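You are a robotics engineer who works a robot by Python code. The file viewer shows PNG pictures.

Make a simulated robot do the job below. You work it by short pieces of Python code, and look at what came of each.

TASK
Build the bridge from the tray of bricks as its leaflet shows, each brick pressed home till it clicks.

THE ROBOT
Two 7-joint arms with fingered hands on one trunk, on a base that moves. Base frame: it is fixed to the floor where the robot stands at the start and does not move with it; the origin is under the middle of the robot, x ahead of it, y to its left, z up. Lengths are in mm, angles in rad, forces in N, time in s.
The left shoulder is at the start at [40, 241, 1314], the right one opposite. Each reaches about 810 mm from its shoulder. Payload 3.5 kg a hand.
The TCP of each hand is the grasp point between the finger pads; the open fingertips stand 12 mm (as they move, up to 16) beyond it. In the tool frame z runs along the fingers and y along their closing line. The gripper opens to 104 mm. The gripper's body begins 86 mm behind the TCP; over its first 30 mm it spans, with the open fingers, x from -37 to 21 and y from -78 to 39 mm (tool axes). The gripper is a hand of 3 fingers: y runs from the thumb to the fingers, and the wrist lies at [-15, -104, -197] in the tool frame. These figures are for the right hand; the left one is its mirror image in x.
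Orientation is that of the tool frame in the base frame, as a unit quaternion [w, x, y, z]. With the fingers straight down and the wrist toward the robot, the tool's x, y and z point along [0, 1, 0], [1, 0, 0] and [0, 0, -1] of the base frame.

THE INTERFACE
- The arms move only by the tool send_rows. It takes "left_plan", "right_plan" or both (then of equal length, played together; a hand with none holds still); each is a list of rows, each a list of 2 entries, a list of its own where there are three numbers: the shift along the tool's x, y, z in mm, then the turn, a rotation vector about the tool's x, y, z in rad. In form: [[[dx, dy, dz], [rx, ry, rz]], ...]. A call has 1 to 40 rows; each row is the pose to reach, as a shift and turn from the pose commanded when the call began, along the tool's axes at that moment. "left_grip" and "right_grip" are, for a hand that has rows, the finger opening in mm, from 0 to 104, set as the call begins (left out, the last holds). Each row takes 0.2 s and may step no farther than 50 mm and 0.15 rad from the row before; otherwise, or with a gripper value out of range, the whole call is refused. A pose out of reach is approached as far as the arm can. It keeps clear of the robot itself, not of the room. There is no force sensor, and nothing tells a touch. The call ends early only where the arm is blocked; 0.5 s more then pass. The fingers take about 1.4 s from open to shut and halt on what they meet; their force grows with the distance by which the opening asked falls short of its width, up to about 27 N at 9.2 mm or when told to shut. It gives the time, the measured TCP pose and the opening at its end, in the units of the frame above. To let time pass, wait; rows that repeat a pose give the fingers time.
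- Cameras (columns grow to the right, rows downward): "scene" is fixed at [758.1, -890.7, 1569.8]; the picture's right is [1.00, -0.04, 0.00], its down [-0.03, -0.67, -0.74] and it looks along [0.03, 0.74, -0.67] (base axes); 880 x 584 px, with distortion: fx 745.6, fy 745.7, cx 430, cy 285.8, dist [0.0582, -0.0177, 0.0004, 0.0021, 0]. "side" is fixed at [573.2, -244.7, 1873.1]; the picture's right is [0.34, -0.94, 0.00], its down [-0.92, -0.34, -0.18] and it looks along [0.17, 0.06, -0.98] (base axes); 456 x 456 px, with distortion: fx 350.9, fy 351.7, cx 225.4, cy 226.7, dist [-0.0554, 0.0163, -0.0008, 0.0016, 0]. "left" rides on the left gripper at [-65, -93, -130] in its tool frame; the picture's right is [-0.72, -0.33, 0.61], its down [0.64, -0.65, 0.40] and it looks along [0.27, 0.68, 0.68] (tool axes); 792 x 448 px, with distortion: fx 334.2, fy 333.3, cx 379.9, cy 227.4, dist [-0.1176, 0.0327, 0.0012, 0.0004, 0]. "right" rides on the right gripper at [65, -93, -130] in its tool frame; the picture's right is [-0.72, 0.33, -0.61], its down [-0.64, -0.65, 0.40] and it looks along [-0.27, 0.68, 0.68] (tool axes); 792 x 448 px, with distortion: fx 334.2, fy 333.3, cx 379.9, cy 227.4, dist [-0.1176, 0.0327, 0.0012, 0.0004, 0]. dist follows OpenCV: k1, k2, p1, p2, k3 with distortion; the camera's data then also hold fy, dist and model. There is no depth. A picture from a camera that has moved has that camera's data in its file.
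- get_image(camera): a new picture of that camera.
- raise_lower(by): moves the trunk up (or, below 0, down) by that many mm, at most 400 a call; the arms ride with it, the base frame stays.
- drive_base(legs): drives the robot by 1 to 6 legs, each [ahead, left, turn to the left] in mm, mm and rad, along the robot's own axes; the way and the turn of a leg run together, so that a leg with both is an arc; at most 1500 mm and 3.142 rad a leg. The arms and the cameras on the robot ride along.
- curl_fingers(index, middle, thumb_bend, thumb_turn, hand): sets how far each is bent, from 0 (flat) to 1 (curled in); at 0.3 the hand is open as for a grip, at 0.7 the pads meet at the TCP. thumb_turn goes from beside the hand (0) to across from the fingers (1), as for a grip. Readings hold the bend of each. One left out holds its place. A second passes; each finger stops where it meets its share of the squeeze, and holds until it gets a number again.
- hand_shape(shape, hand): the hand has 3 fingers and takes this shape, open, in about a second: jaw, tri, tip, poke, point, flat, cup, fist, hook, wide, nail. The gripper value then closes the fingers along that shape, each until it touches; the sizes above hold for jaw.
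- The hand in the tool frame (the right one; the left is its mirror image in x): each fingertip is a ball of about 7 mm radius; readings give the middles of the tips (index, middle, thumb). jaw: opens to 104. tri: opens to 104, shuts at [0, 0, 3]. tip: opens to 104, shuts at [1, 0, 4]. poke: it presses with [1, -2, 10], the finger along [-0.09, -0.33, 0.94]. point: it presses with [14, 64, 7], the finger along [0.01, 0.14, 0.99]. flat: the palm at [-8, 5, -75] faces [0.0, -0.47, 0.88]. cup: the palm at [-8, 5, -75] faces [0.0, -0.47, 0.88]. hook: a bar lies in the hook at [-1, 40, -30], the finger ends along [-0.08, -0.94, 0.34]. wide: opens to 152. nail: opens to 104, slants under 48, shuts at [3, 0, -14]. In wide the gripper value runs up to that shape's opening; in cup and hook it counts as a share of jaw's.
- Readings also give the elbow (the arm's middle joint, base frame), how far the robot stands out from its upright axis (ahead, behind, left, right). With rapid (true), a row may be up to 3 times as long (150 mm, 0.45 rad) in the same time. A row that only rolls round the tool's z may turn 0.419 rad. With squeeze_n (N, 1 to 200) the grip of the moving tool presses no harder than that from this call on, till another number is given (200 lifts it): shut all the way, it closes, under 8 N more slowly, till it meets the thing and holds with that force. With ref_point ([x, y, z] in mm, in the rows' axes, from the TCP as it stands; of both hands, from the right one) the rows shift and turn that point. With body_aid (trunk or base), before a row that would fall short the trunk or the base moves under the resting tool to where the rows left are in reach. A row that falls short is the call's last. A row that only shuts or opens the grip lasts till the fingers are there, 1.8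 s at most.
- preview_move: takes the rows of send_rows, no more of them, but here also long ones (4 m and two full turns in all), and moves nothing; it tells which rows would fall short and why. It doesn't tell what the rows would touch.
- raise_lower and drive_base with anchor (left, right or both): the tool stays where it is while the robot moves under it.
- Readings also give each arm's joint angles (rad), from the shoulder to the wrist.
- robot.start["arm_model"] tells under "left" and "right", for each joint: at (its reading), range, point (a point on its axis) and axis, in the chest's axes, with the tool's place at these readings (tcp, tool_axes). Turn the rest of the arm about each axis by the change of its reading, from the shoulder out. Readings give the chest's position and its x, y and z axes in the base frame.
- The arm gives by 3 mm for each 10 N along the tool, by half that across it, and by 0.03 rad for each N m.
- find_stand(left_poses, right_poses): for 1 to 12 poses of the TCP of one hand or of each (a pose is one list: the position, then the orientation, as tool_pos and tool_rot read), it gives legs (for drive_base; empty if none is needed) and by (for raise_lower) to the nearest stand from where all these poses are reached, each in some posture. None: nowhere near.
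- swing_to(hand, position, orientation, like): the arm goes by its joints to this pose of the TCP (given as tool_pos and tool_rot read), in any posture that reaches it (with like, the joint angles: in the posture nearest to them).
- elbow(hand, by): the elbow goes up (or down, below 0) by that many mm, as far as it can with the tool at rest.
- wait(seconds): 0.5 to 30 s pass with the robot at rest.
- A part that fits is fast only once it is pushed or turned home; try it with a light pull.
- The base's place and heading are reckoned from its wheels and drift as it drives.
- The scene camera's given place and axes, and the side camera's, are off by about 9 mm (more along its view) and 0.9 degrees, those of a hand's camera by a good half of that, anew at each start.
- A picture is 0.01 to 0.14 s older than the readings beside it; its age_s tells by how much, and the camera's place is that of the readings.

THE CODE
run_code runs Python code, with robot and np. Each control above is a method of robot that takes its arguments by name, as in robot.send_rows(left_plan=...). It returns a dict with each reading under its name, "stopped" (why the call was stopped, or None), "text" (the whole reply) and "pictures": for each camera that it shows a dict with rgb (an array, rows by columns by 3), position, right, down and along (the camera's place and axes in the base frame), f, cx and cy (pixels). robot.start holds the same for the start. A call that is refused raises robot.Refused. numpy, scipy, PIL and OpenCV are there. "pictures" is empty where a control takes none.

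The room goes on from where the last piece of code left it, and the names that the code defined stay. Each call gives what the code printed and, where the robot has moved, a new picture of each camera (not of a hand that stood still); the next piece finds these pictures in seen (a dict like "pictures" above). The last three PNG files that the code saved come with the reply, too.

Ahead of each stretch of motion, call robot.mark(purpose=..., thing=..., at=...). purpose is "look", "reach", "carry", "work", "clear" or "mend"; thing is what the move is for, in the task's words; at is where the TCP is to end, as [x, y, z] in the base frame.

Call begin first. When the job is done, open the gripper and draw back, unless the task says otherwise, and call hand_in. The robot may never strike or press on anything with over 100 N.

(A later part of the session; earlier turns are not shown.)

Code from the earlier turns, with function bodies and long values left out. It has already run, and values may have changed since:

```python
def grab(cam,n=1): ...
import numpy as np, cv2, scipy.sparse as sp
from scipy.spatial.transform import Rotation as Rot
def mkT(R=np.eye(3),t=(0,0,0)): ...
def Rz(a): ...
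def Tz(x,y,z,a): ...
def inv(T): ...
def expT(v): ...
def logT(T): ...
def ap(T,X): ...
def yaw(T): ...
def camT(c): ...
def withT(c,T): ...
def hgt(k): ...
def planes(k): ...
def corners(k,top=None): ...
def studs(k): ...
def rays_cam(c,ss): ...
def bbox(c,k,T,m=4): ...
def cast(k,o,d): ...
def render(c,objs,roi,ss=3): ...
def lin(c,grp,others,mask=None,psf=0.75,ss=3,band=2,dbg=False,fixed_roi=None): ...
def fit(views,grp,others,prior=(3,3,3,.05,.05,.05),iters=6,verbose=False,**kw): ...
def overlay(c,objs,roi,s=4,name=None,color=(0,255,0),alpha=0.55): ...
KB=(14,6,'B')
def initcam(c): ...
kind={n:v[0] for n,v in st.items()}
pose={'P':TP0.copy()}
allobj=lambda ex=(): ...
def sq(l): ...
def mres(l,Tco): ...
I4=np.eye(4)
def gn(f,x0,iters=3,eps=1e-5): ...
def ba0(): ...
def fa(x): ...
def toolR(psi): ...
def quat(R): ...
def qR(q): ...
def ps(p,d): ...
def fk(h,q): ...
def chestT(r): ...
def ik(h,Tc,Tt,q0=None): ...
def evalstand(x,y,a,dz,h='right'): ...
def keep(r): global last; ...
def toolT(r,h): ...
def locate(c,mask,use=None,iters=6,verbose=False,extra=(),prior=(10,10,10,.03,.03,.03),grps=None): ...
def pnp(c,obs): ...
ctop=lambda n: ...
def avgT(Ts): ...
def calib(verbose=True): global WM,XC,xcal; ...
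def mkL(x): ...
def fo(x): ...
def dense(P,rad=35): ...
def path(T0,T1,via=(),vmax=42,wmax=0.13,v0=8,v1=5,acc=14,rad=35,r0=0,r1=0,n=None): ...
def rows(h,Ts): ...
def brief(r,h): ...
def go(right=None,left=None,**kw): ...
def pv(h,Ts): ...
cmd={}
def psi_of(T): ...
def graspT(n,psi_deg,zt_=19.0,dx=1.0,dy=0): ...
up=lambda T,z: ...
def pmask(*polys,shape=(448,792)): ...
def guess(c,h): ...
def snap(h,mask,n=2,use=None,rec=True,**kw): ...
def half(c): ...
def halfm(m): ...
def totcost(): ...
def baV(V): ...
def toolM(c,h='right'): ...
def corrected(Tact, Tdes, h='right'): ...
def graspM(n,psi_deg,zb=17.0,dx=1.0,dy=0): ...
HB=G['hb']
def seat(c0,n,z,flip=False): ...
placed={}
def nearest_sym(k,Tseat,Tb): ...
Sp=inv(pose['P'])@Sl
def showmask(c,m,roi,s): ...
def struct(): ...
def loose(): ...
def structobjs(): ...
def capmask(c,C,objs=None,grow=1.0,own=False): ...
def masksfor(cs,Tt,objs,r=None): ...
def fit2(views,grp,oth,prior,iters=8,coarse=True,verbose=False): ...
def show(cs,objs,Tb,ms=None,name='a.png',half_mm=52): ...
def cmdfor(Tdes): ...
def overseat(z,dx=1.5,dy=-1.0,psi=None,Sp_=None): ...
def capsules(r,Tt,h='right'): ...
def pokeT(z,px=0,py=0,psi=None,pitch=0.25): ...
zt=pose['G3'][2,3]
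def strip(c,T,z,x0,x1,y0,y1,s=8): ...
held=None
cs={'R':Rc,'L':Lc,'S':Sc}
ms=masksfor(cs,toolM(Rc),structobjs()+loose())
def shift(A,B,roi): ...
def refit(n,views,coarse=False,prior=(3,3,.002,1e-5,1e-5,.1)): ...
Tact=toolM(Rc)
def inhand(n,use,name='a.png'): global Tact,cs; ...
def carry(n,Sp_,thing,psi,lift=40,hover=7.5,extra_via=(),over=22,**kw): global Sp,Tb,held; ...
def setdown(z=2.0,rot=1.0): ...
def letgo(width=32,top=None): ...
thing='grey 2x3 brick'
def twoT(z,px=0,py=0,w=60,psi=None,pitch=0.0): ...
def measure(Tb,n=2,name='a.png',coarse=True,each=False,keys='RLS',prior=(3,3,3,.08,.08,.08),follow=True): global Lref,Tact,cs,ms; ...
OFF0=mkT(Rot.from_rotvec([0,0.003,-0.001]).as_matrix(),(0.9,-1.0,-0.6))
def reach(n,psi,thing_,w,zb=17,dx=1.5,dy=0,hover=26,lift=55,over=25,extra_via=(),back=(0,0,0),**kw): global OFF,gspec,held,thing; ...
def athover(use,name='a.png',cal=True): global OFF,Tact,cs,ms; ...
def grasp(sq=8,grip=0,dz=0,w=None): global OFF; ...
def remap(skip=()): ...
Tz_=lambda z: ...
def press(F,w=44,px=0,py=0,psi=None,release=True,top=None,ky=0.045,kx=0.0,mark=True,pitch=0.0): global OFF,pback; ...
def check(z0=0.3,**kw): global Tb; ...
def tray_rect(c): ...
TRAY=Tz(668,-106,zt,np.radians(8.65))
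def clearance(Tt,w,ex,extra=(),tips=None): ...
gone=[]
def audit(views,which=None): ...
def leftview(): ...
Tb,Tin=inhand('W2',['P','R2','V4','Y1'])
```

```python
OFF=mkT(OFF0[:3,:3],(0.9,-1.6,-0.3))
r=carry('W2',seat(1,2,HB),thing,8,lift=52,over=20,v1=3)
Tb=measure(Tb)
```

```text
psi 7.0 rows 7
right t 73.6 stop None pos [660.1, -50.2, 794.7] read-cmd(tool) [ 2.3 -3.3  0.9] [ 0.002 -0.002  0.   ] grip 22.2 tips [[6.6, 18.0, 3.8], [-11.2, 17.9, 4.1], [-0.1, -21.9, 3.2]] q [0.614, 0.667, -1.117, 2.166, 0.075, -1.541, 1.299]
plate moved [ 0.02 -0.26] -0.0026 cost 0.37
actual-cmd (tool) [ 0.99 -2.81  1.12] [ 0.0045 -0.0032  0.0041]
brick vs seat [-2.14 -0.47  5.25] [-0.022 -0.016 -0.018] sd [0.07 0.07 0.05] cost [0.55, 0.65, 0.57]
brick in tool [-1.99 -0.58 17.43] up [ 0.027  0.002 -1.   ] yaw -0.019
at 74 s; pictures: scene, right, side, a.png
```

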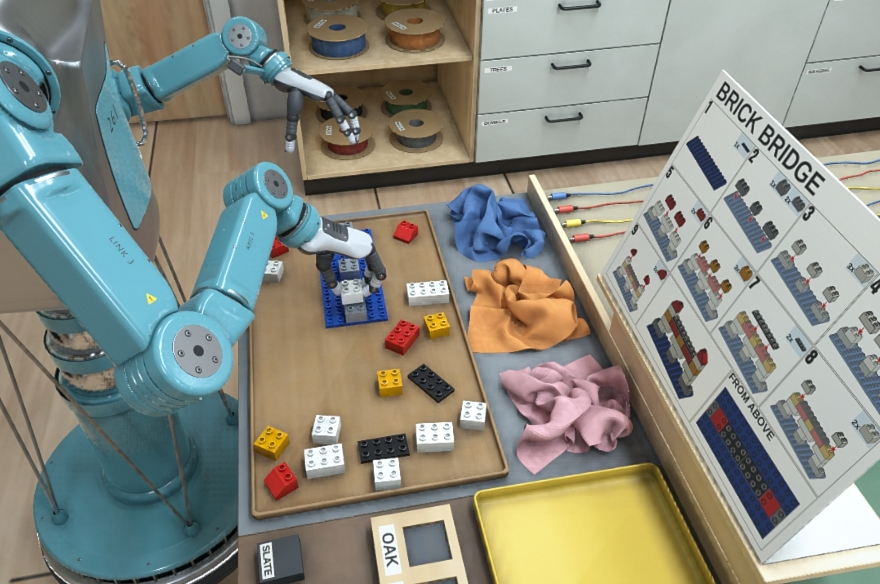

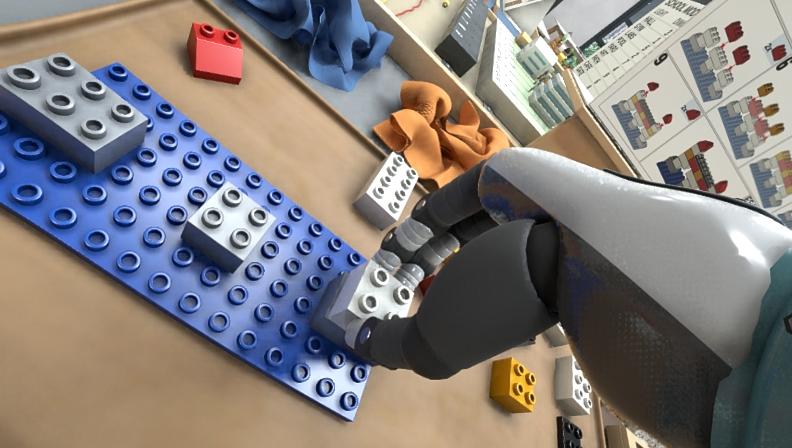

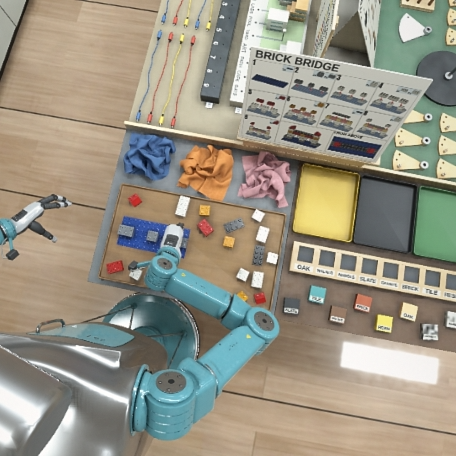

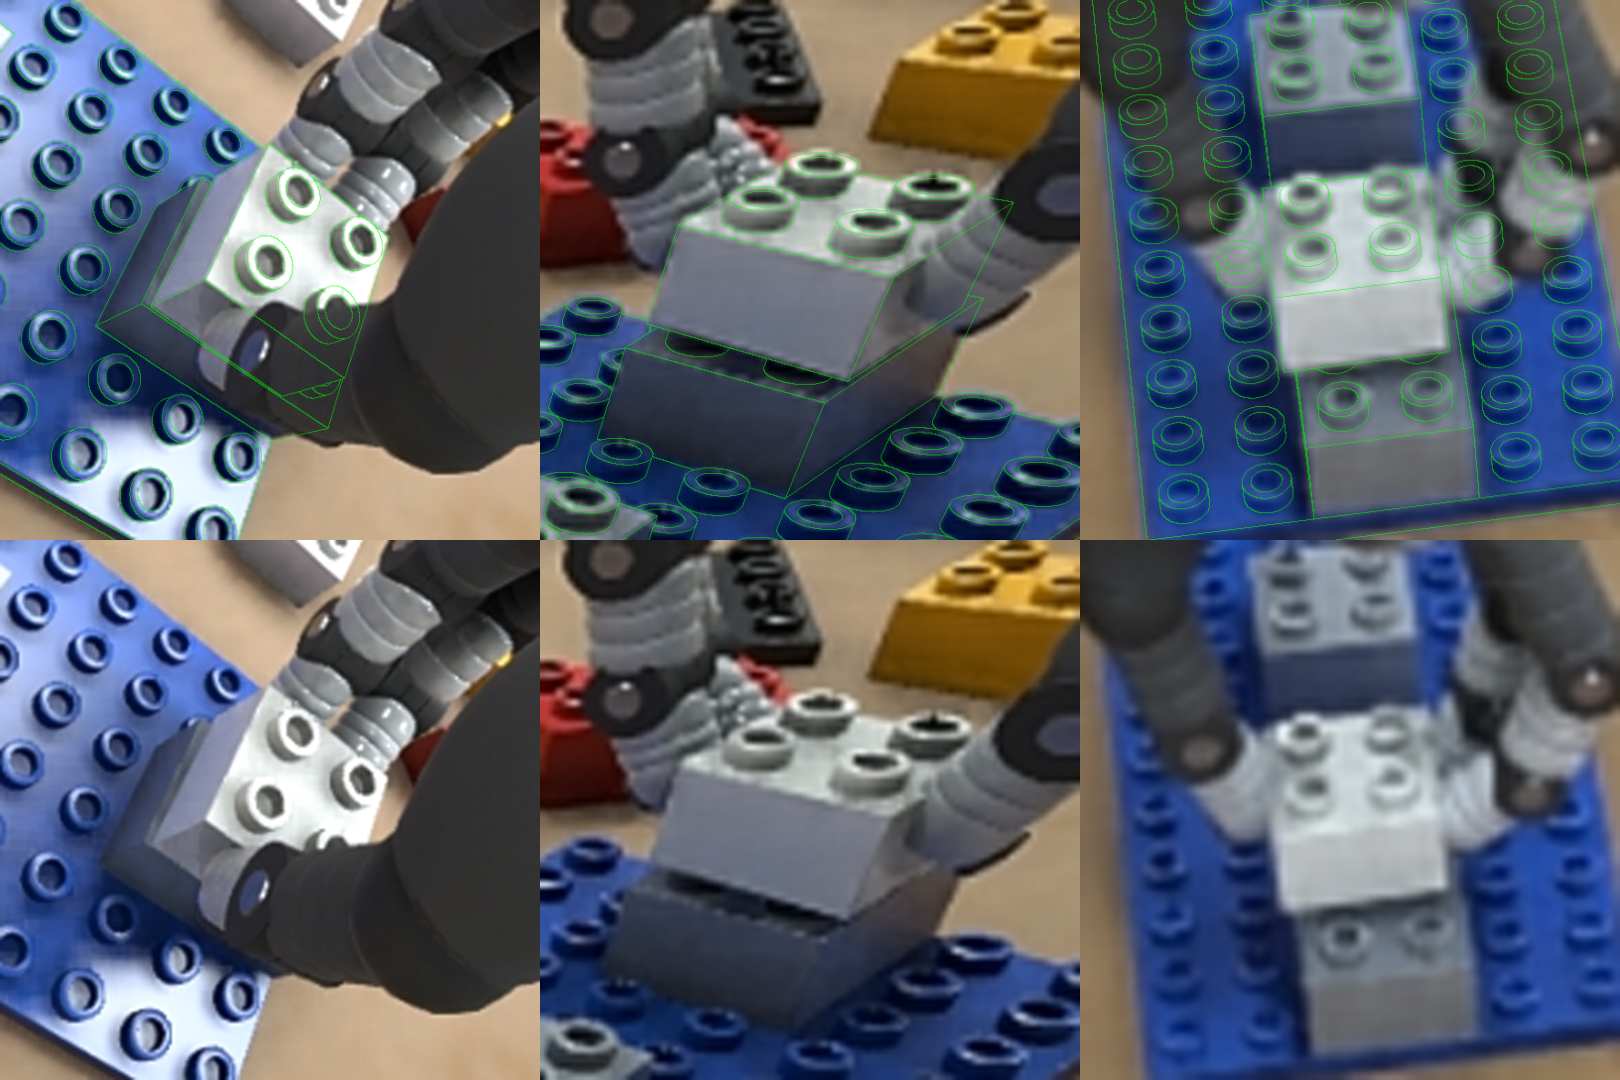

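```python
HIST=[]
def setdown(z=2.2,rot=1.0,bias=None):
    global pre
    S=pose['P']@Sp; Ti=inv(Tact)@Tb; d=logT(inv(S)@Tb); pre=logT(inv(cmd['right'])@WM@Tact)
    if bias is None: bias=(0,np.clip(-1.7-pre[1],-0.3,0.8),0)
    E=mkT(Rot.from_rotvec(d[3:]*[1-rot,1-rot,0]).as_matrix()); B=mkT(t=-np.array(bias,float))
    Ta=corrected(Tact,up(S,max(d[2]-1.0,5.2))@E@inv(Ti))@B; Te=corrected(Tact,up(S,z)@E@inv(Ti))@B
    print('bias',np.round(bias,2))
    return go([Ta,mkT(Te[:3,:3],(Ta[:3,3]+Te[:3,3])/2),Te])
def landed(**kw):
    global Tb
    Tb=measure(up(pose['P']@Sp,3.2),coarse=False,**kw); post=logT(inv(cmd['right'])@WM@Tact); HIST.append((held,pre,post)); print('drift',(post-pre).round(3))
    d=logT(inv(pose['P']@Sp)@Tb); return abs(d[0])<0.8 and abs(d[1])<0.8 and d[2]<3.7 and abs(d[5])<0.03 and np.abs(d[3:5]).max()<0.05
r=setdown(); print(landed())
```

```text
bias [0.  0.8 0. ]
right t 74.4 stop None pos [663.2, -50.5, 791.6] read-cmd(tool) [ 1.5 -1.8  1.1] [ 0.001 -0.003  0.001] grip 22.2 tips [[6.6, 18.0, 3.8], [-11.2, 17.9, 4.1], [-0.1, -21.9, 3.2]] q [0.632, 0.688, -1.124, 2.155, 0.115, -1.492, 1.302]
plate moved [-0.06  0.13] 0.0005 cost 0.33
actual-cmd (tool) [ 0.86 -1.8   0.51] [-0.     -0.0036  0.0038]
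brick vs seat [ 0.25 -0.12  3.88] [-0.007  0.011 -0.   ] sd [0.08 0.07 0.06] cost [0.56, 0.74, 0.6]
brick in tool [-1.98 -0.67 16.44] up [ 0.034  0.017 -0.999] yaw -0.018
drift [-0.128  1.011 -0.611 -0.005 -0.    -0.   ]
False
at 74 s; pictures: scene, right, side, a.png
```

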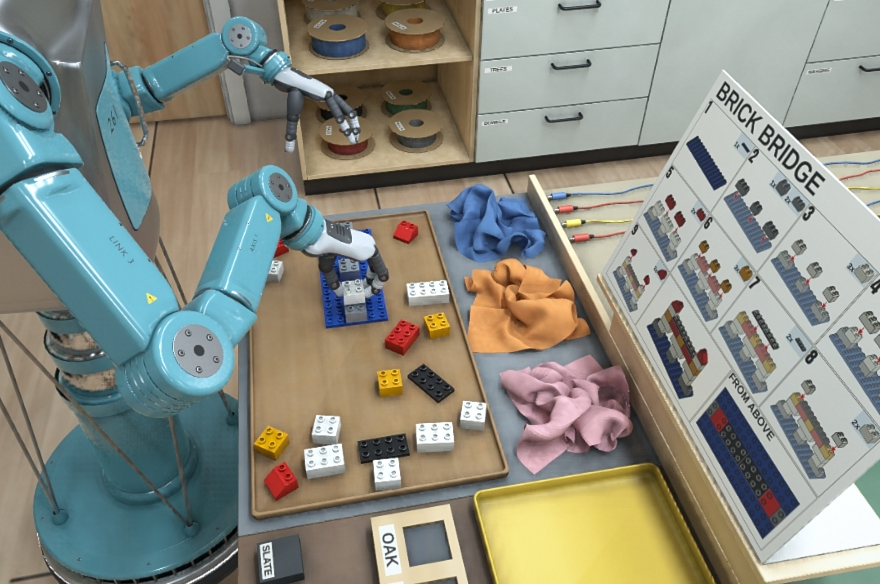

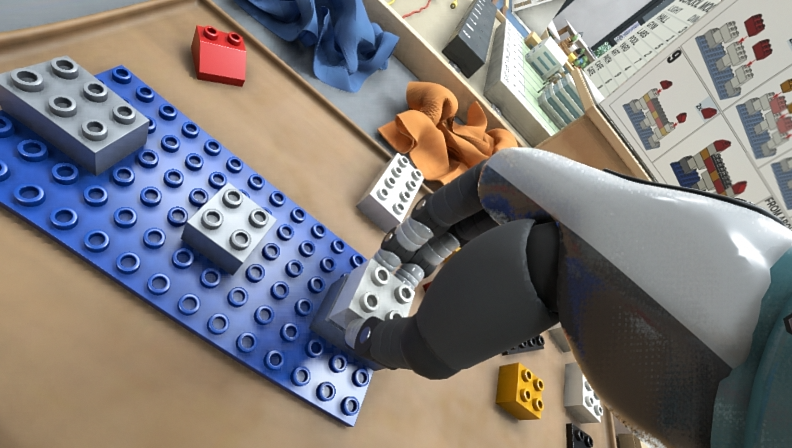

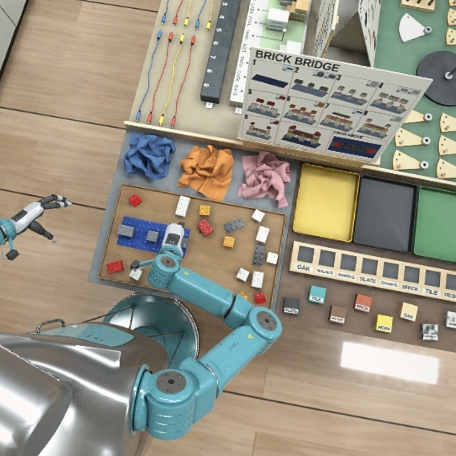

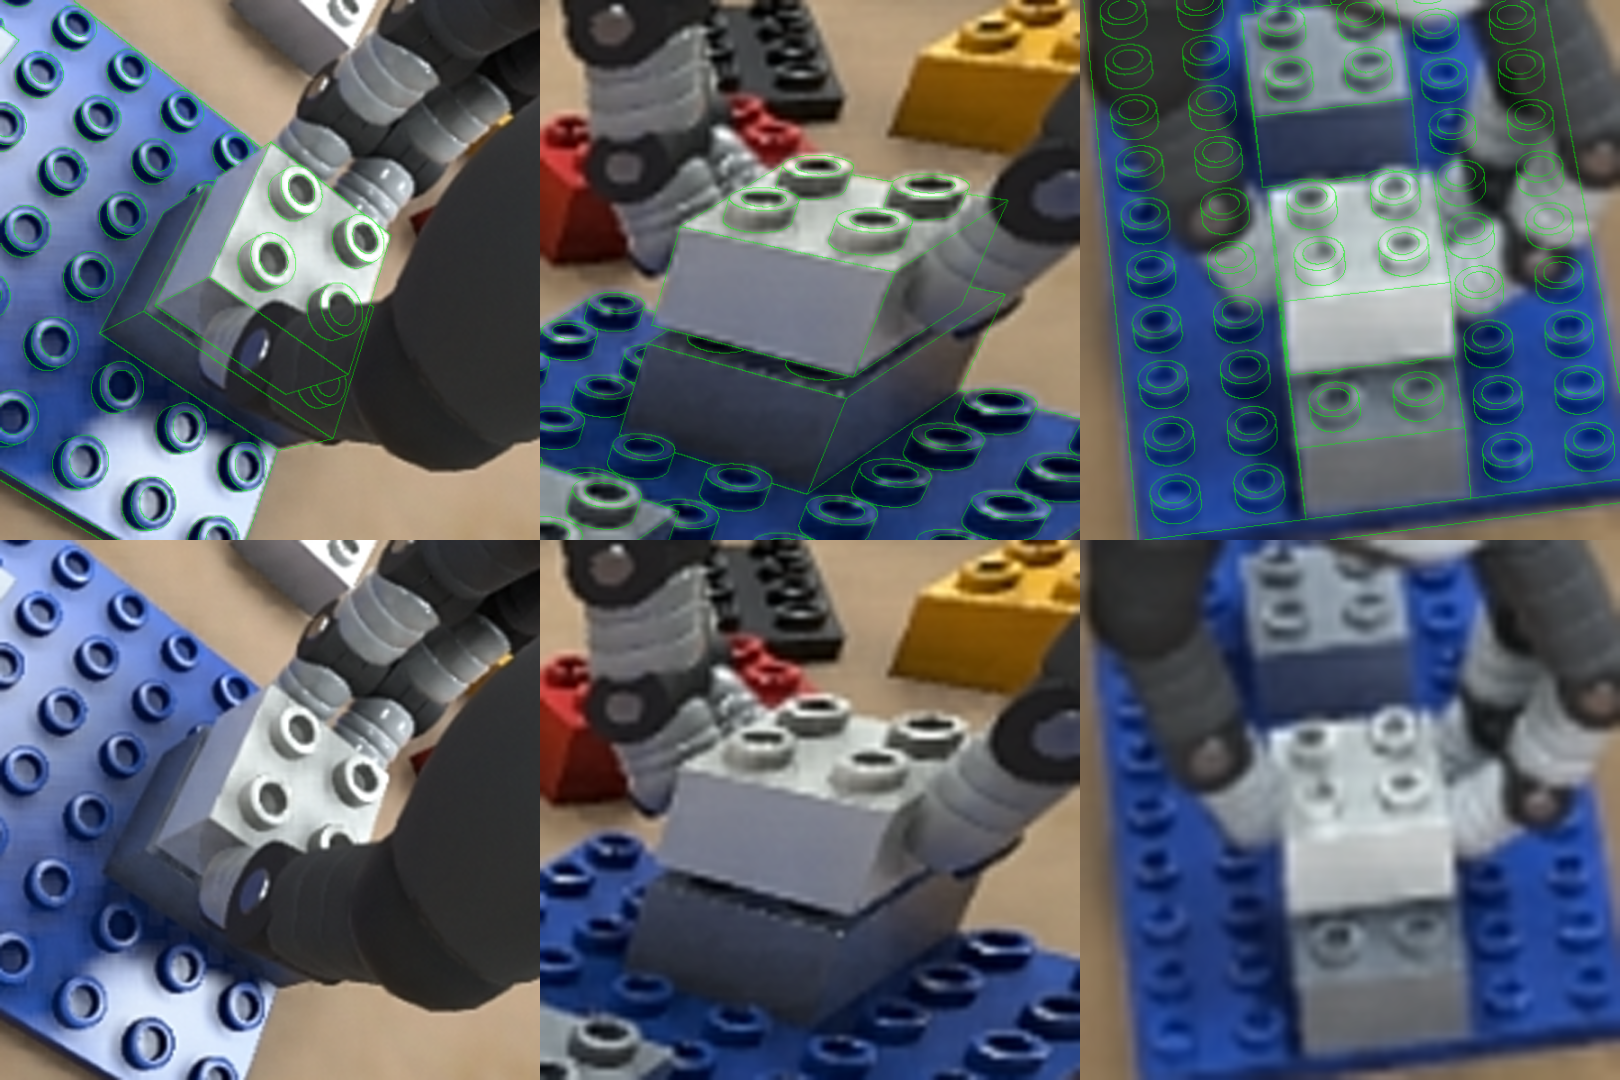

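```python
def pressplan(F,w=44,px=0,py=0,psi=None,release=True,top=None,ky=0.045,kx=0.0,pitch=0.0,sink=2.0):
    global OFF,pback
    if release: OFF=mkT(OFF0[:3,:3],(inv(cmd['right'])@WM@Tact)[:3,3]*[1,1,0]+[0,0,-0.6])
    top=hgt(kind[held])+4 if top is None else top
    q=Sp[:3,:3].T@[px,py,0]; hc=top+6.5
    T=lambda z:cmdfor(twoT(z,q[0],q[1],w=w,psi=psi,pitch=pitch))
    T0=cmd['right'].copy(); Ta=T(hc+3.2+3.0); zc=T(hc+3.2+8)[2,3]
    robot.mark(purpose='work',thing=thing,at=T(hc)[:3,3].round().tolist())
    A=[up(T0,1.0)] if release else []; Ts=A[-1] if A else T0
    A+=path(Ts,Ta,via=[np.r_[Ts[:2,3],zc+1],np.r_[Ta[:2,3],zc+1]],v0=8,v1=7,rad=9,r0=15,r1=3,acc=12)
    d=F*0.31+sink; n=int(np.ceil((d+6.2)/6)); B=[]
    for i in range(1,n+1):
        z=hc+6.2-(d+6.2)*i/n; f=np.clip((hc-sink+1.5-z)/(d-sink+1.5),0,1)*F
        B.append(T(z)@mkT(t=(-kx*f,-ky*f,0)))
    pback=(kx*F,ky*F,0)
    return A,B
A,B=pressplan(30,px=-0.7,py=-1); print(len(A),len(B))
r=go(A,right_grip=44,squeeze_n=200)
Tb=measure(up(pose['P']@Sp,3.3),coarse=False,each=True)
```

```text
5 3
right t 76.9 stop None pos [634.2, -54.7, 811.3] read-cmd(tool) [ 1.3 -2.1 -0.2] [-0.004  0.002  0.001] grip 42.4 tips [[5.6, 28.5, 3.7], [-11.1, 29.0, 3.8], [0.3, -30.7, 2.4]] q [0.616, 0.693, -1.136, 2.279, 0.094, -1.62, 1.297]
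plate moved [-0.01  0.03] 0.0012 cost 0.35
actual-cmd (tool) [ 0.32 -1.39  0.75] [-0.002   0.0014  0.0006]
brick vs seat [ 0.45 -0.26  3.98] [-0.012 -0.002 -0.003] sd [0.09 0.09 0.07] cost [0.94, 0.74, 0.7]
brick in tool [-1.58 28.26 34.73] up [ 0.011 -0.    -1.   ] yaw 0.001
   R [ 0.179  0.015  5.003 -0.016 -0.019 -0.005]
   L [ 0.522 -0.882  3.406  0.001  0.013 -0.012]
   S [-0.045 -0.055  4.222 -0.011  0.012  0.013]
at 77 s; pictures: scene, right, side, a.png
```

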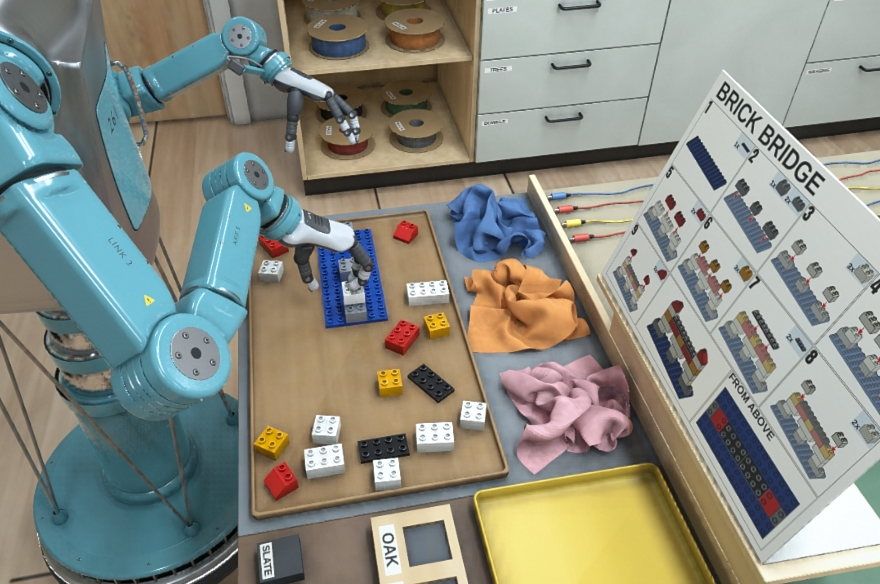

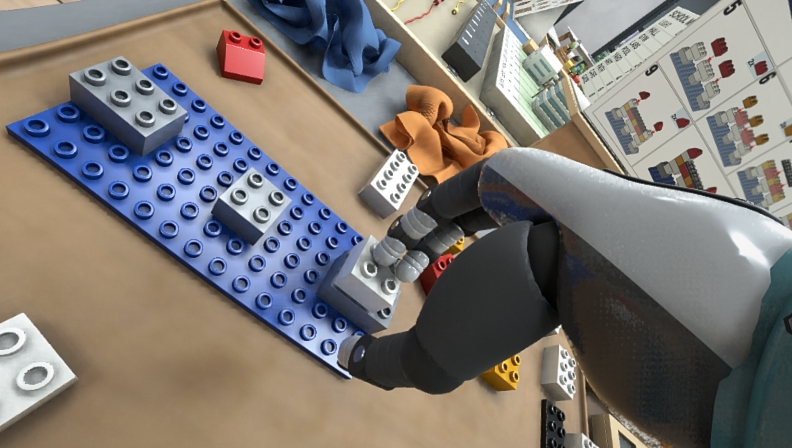

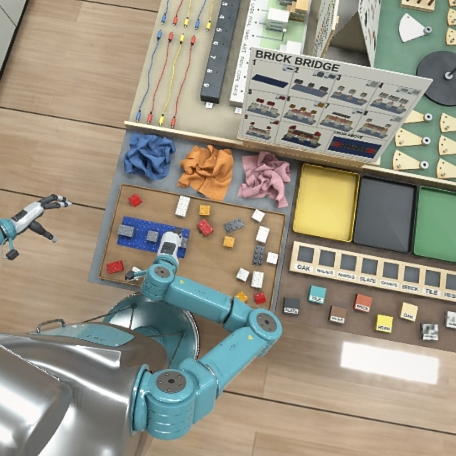

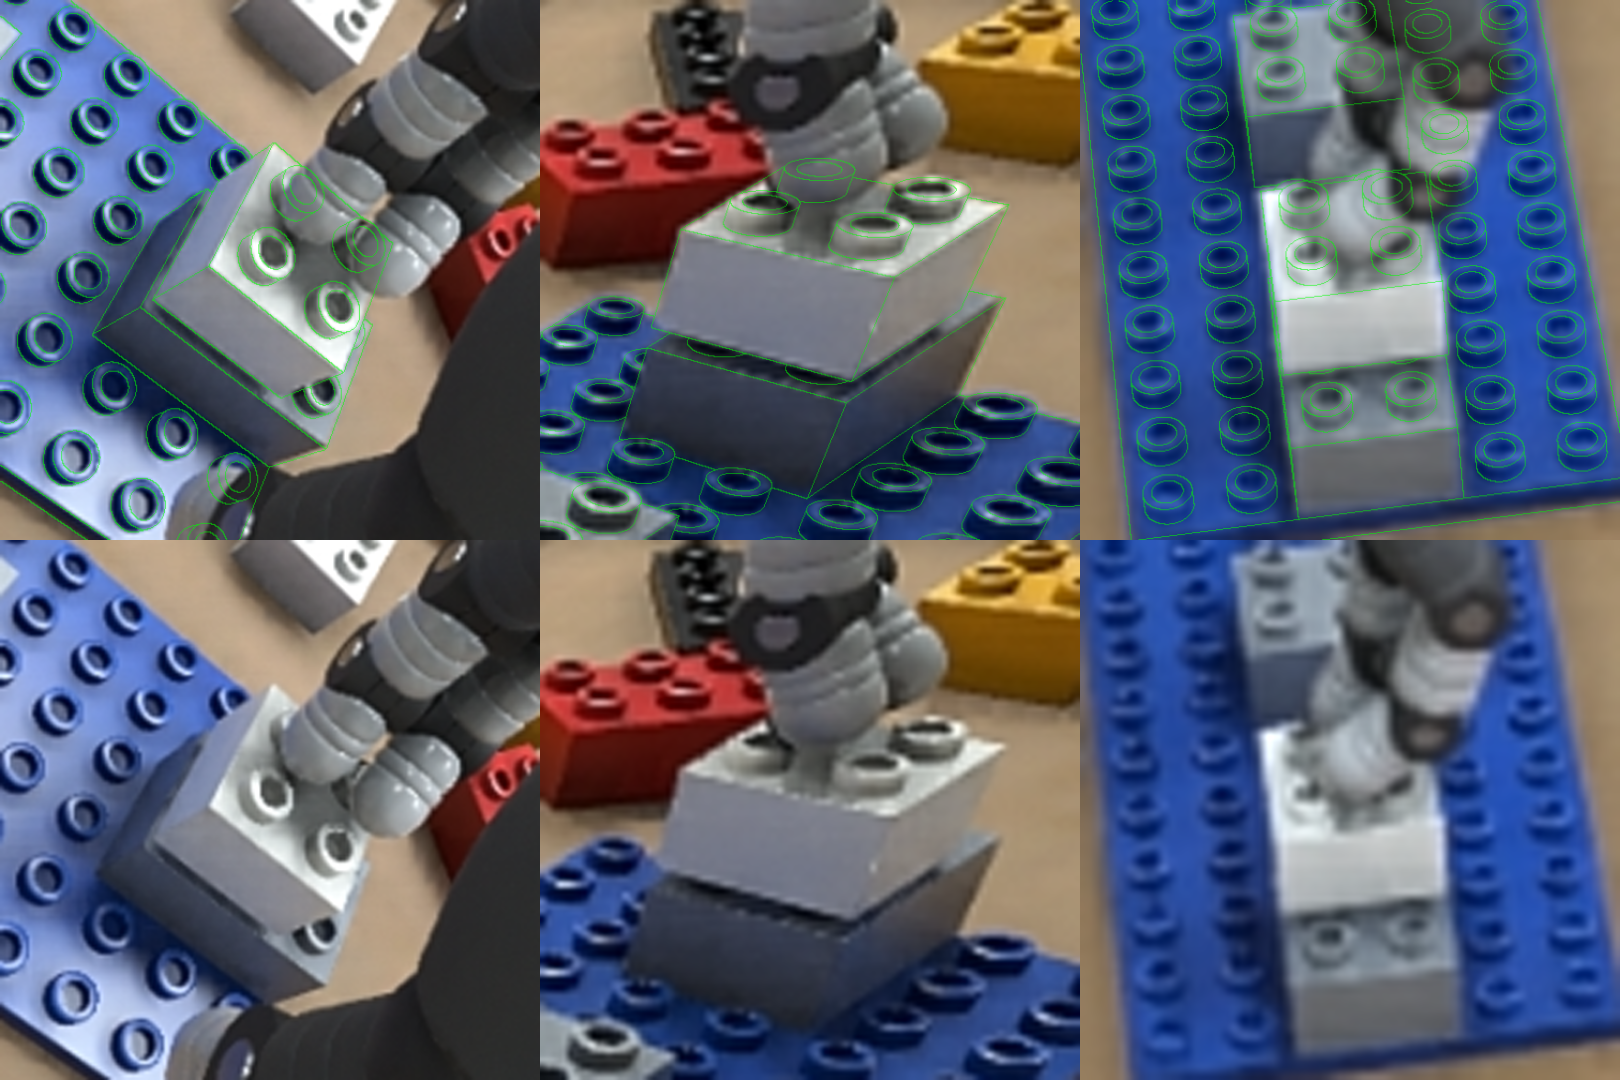

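```python
r=go(B); check(each=True)
```

```text
right t 78.0 stop None pos [634.8, -55.4, 801.5] read-cmd(tool) [ 0.5 -0.2 -7.9] [-0.027  0.003  0.001] grip 43.8 tips [[6.6, 26.7, 2.7], [-10.3, 27.3, 2.7], [0.0, -31.4, 2.5]] q [0.593, 0.695, -1.15, 2.262, 0.04, -1.585, 1.309]
plate moved [-0.21  0.02] 0.0003 cost 0.36
actual-cmd (tool) [-0.33  0.03 -8.57] [-0.0271  0.0023  0.0027]
brick vs seat [ 1.05 -0.38  0.23] [-0.013 -0.013  0.005] sd [0.09 0.08 0.08] cost [0.67, 0.56, 0.62]
brick in tool [-1.25 28.03 31.01] up [ 0.012  0.013 -1.   ] yaw -0.01
   R [ 1.65  -0.42   0.348 -0.013 -0.035  0.003]
   L [ 0.867 -0.648 -0.263  0.003  0.006  0.004]
   S [ 0.853 -0.317  0.998 -0.005 -0.023  0.006]
balls in plate axes [[7.5, 1.6, 28.4], [-9.4, 1.2, 28.2]]
at 78 s; pictures: scene, right, side, a.png
```

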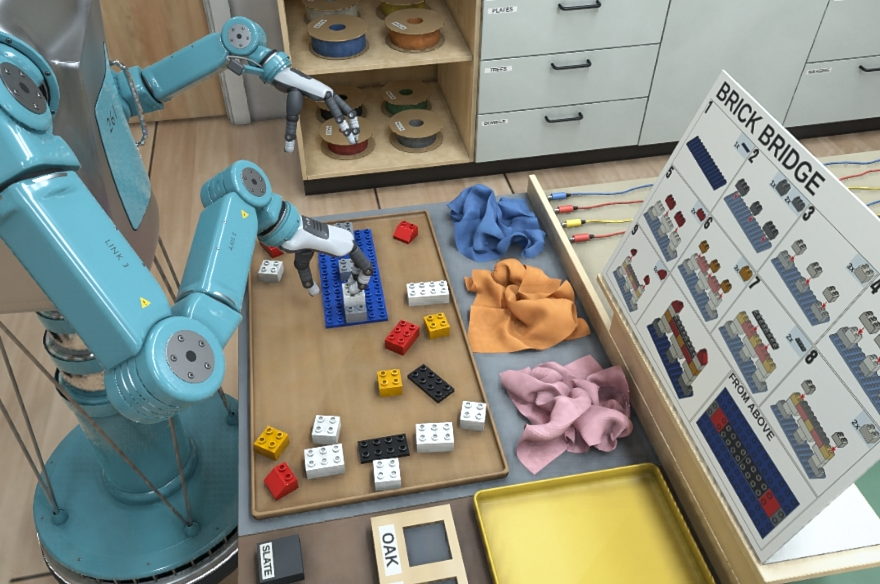

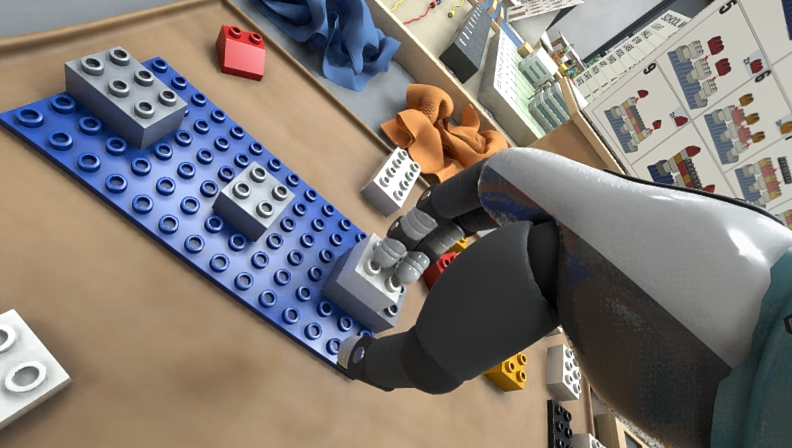

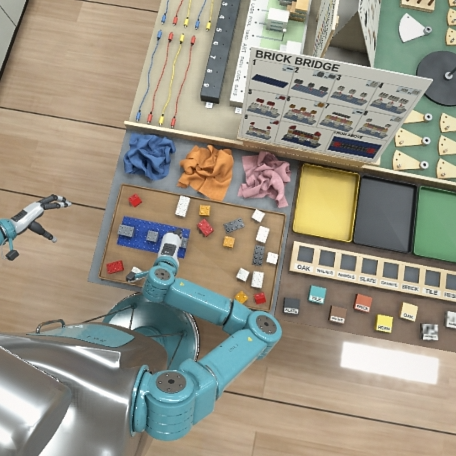

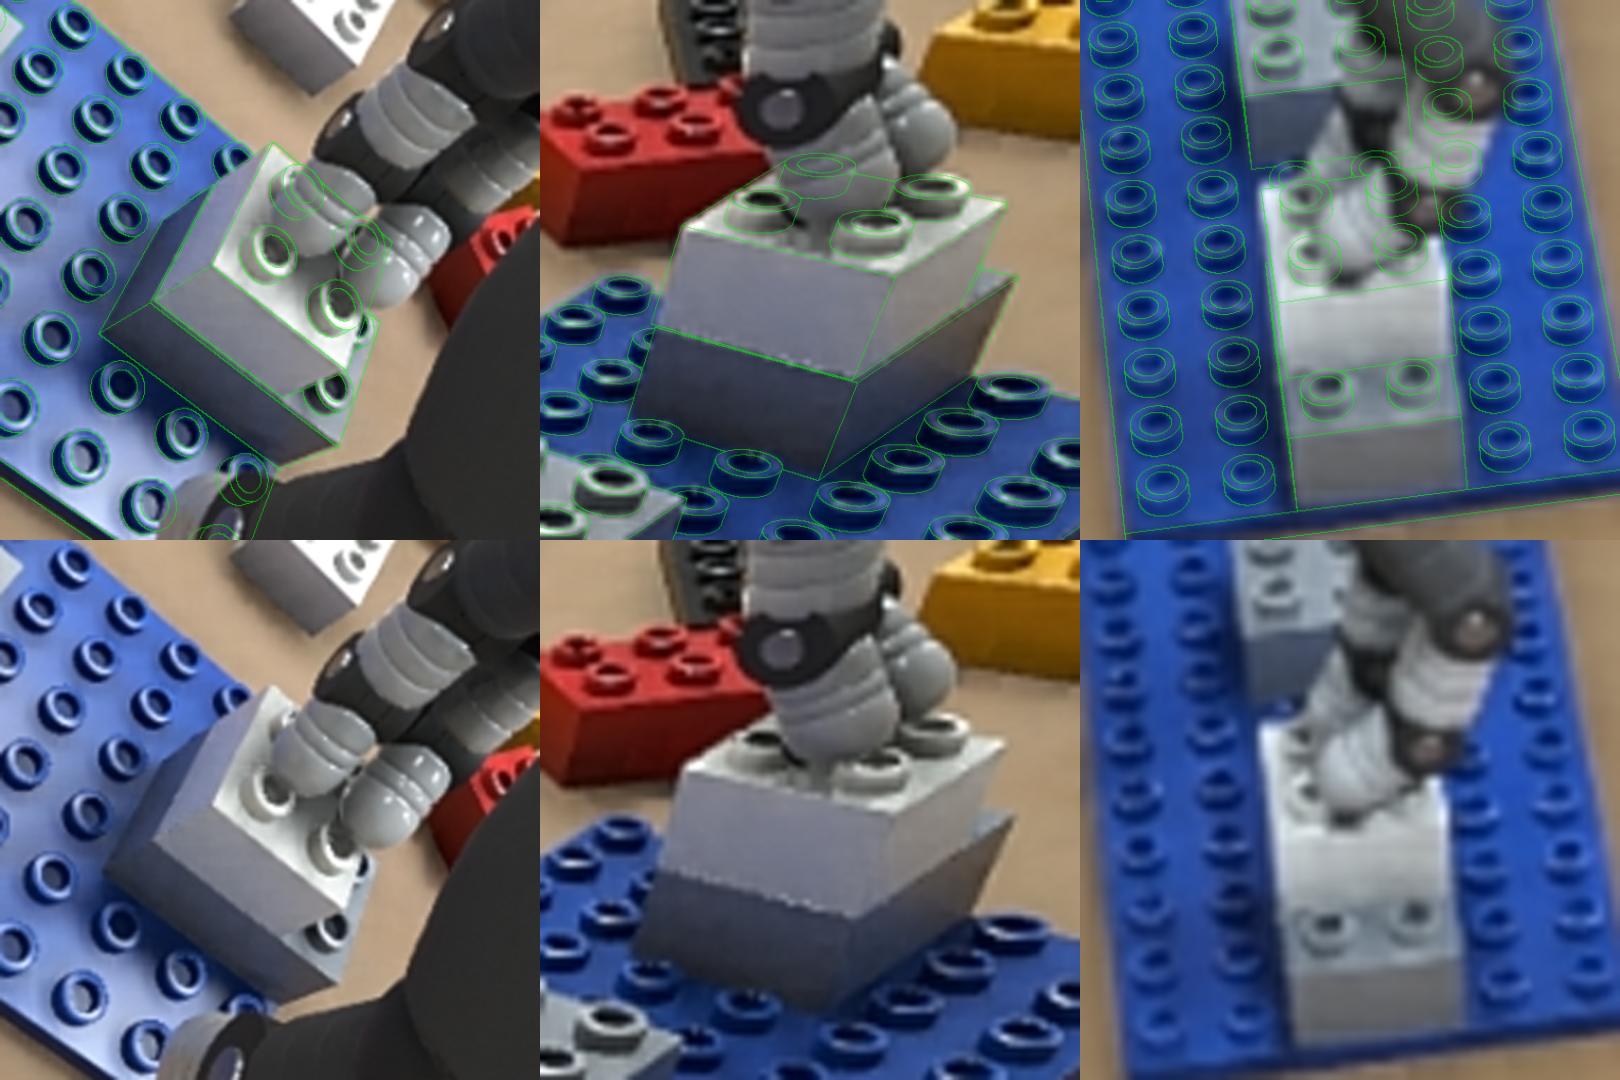

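```python
def audit(views,which=None,prior=(1,1,2,.06,.06,.02)):
    for n in (which or placed):
        S=pose['P']@placed[n]; oth=[(KB,pose['P'])]+[(kind[m],pose['P']@T) for m,T in placed.items() if m!=n]+loose()
        R=mkT(placed[n][:3,:3])
        T,Ls,C=fit(views,(S@inv(R),[(kind[n],R)]),oth,prior=prior,iters=8); d=logT(inv(S@inv(R))@T)
        print(' ',n,'xyz',d[:3].round(2),'rot',d[3:].round(3),'sd',np.sqrt(np.diag(C))[[2,3,4]].round(3),[round(l['cost'],2) for l in Ls if l])
r=reach('W5',-6,'white 2x2 brick',44,back=np.array(pback)*2,lift=40,over=40)
athover(['W5','P','Y2','K2','V2','R2'])
Lv=leftview(); audit([(cs['R'],ms['R']),(cs['S'],ms['S']),Lv]); audit([(cs['S'],ms['S']),Lv])
show({'R':cs['R'],'L':Lv[0],'S':cs['S']},structobjs(),pose['P']@up(placed['G2'],10),None,'b.png',half_mm=45)
```

```text
10 every row is in reach
right t 80.5 stop None pos [636.6, -284.5, 786.2] read-cmd(tool) [ 0.7 -3.4  2. ] [-0.001 -0.001 -0.003] grip 44.1 tips [[5.9, 28.9, 4.3], [-10.9, 28.0, 3.8], [0.2, -30.2, 2.3]] q [0.271, 1.457, -0.986, 2.32, 0.086, -1.042, 1.707]
plate moved [ 0.34 -0.01] 0.0019 0.41
{}
{'W5': ([0.0, -0.0], np.float64(-0.0), [0.52, 0.46]), 'Y2': ([0.0, 0.0], np.float64(-0.0), [0.57, 0.33]), 'K2': ([-0.0, 0.0], np.float64(0.0), [0.34, 0.25]), 'V2': ([-0.0, -0.0], np.float64(0.0), [0.35, 0.44]), 'R2': ([0.0, 0.0], np.float64(-0.0), [0.5, 0.22])}
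actual-cmd [-0.57  -1.867  1.931  0.002  0.003 -0.005]
  G1 xyz [-0.22 -0.03 -0.09] rot [ 0.004  0.003 -0.002] sd [0.112 0.003 0.002] [0.4, 0.51]
  G2 xyz [ 0.17 -0.22 -0.09] rot [ 0.012 -0.004 -0.004] sd [0.072 0.003 0.002] [0.44, 0.25, 0.35]
  G3 xyz [0.14 0.1  0.05] rot [ 0.002  0.    -0.003] sd [0.081 0.003 0.003] [0.32, 0.5]
  W2 xyz [ 0.12 -0.23  0.16] rot [ 0.012 -0.001  0.003] sd [0.06  0.003 0.004] [0.46, 0.6]
  G1 xyz [-0.22 -0.03 -0.09] rot [ 0.004  0.003 -0.002] sd [0.112 0.003 0.002] [0.4, 0.51]
  G2 xyz [ 1.36  0.02 -0.42] rot [ 0.022 -0.035 -0.008] sd [0.124 0.007 0.006] [0.26, 0.37]
  G3 xyz [0.14 0.1  0.05] rot [ 0.002  0.    -0.003] sd [0.081 0.003 0.003] [0.32, 0.5]
  W2 xyz [ 0.12 -0.23  0.16] rot [ 0.012 -0.001  0.003] sd [0.06  0.003 0.004] [0.46, 0.6]
at 81 s; pictures: scene, right, side, a.png, b.png
```

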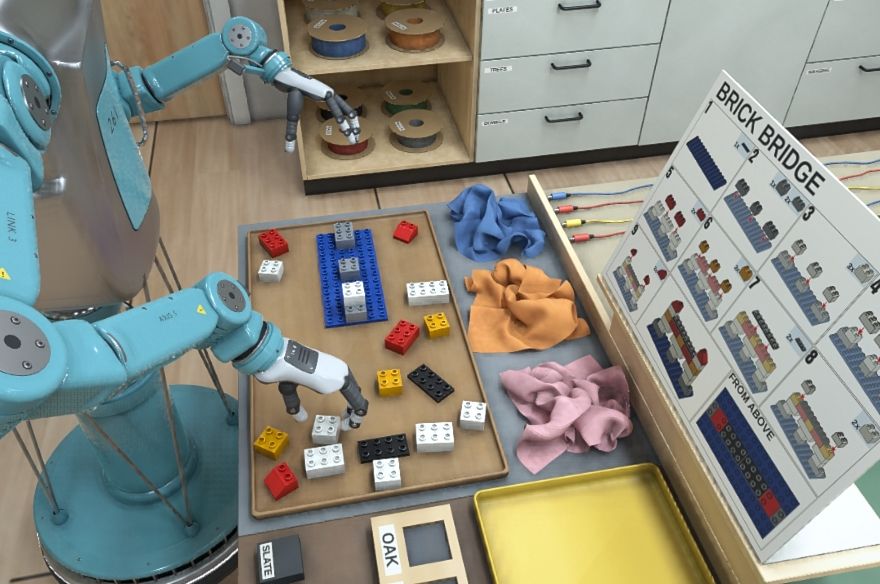

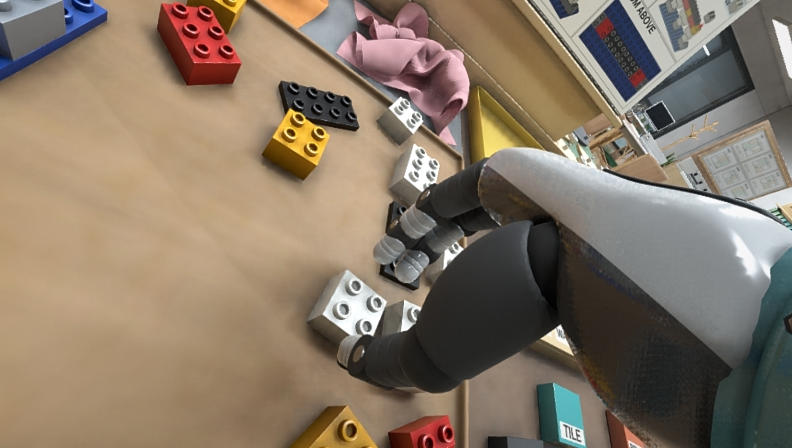

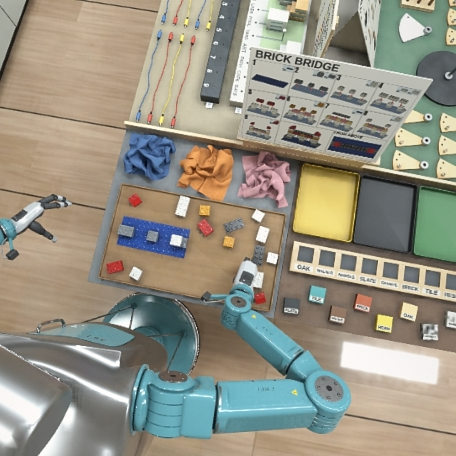

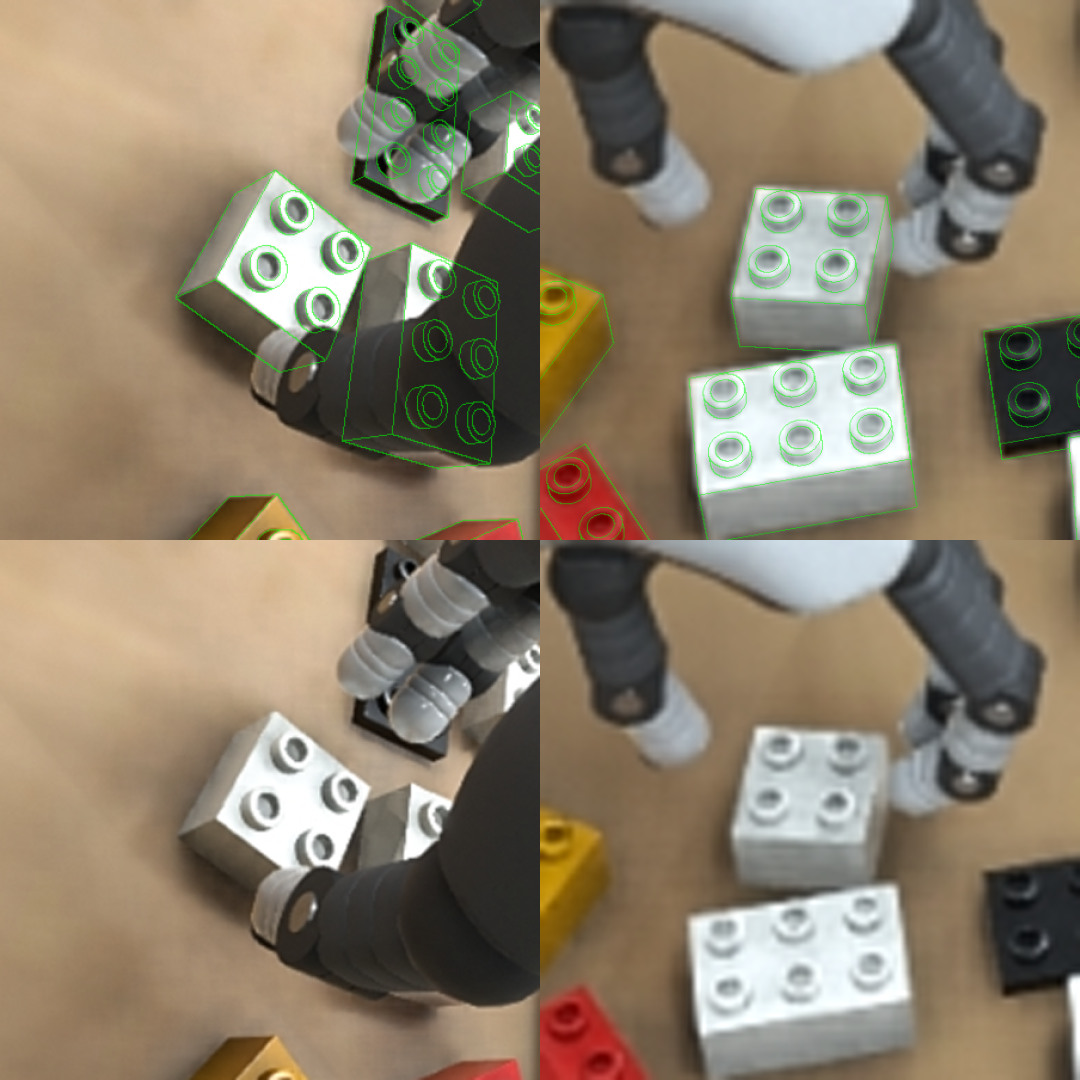

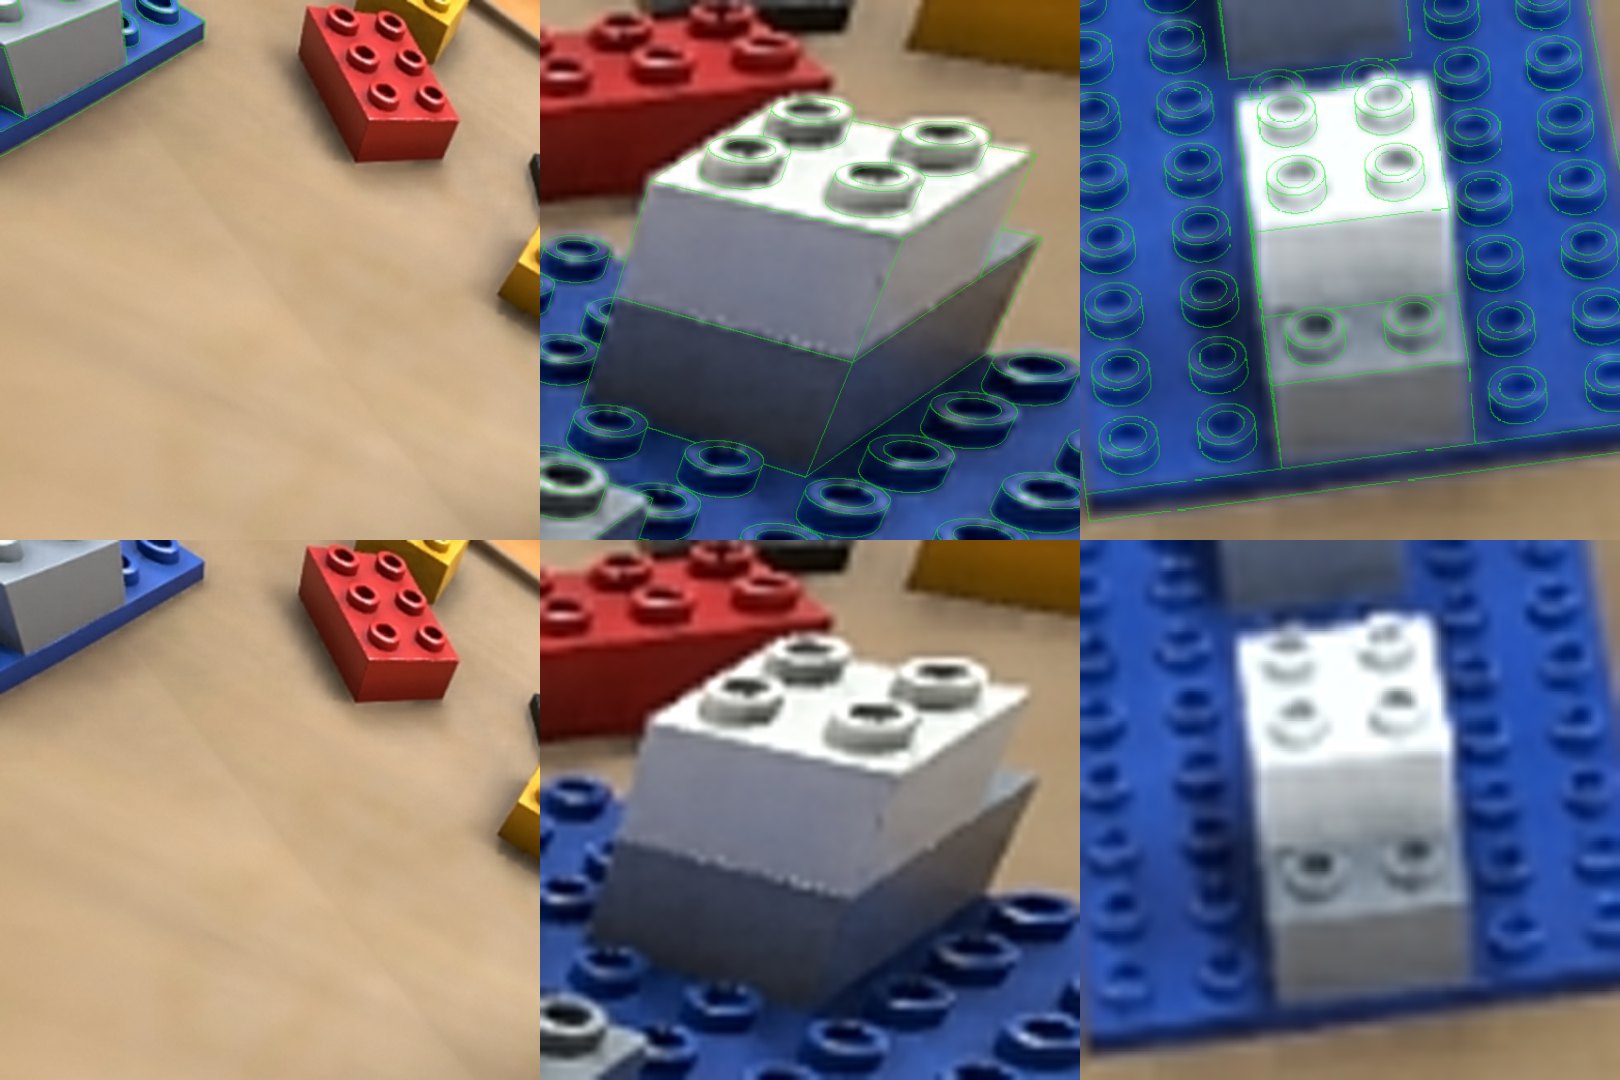

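```python
r=grasp(sq=200,grip=25)
Tb,Tin=inhand('W5',['Y2','R2','V1','K1','Y3'],name='b.png')
assert abs(Tin[0,3])<5 and abs(Tin[1,3])<4 and 20<last['right_grip_width']<32
OFF=mkT(OFF0[:3,:3],(0.9,-2.4,0.5))
r=carry('W5',seat(6,2,HB),thing,8,lift=75,over=42,v1=3,hover=8)
Tb=measure(Tb)
```

```text
right t 81.5 stop None pos [637.0, -285.5, 763.7] read-cmd(tool) [-1.3 -3.7  0.5] [-0.001 -0.001 -0.002] grip 44.1 tips [[5.9, 28.9, 4.3], [-10.9, 28.0, 3.8], [0.2, -30.2, 2.3]] q [0.251, 1.396, -0.998, 2.248, 0.038, -1.019, 1.705]
right t 82.9 stop None pos [637.2, -285.4, 764.0] read-cmd(tool) [-1.2 -3.5  0.2] [-0.001 -0.001 -0.001] grip 25.6 tips [[6.0, 16.6, 4.3], [-10.8, 18.7, 3.5], [-0.3, -18.2, 1.9]] q [0.253, 1.396, -0.998, 2.248, 0.038, -1.021, 1.705]
actual-cmd [-0.907 -0.879  0.469 -0.001  0.001 -0.004] brick moved [-0.599 -0.874  0.388  0.016  0.013  0.016]
brick in tool [-1.43 -0.13 17.48] up [ 0.012  0.017 -1.   ] yaw -0.013 [0.55, 0.51]
psi 8.3 rows 13
right t 85.9 stop None pos [650.0, 26.1, 796.3] read-cmd(tool) [-0.7 -2.7  1.5] [-0.002  0.003  0.003] grip 23.8 tips [[6.0, 16.6, 4.3], [-11.8, 19.8, 3.7], [-0.2, -20.9, 3.2]] q [0.702, 0.421, -1.206, 2.037, 0.033, -1.649, 1.316]
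plate moved [ 0.11 -0.2 ] -0.0014 cost 0.39
actual-cmd (tool) [-0.35 -2.81  0.14] [-0.0028  0.0031  0.0035]
brick vs seat [-0.61  1.28  6.86] [-0.015 -0.061 -0.007] sd [0.07 0.07 0.05] cost [0.58, 0.71, 0.54]
brick in tool [-0.72 -0.86 18.96] up [-0.049  0.005 -0.999] yaw -0.008
at 86 s; pictures: scene, right, side, b.png, a.png
```

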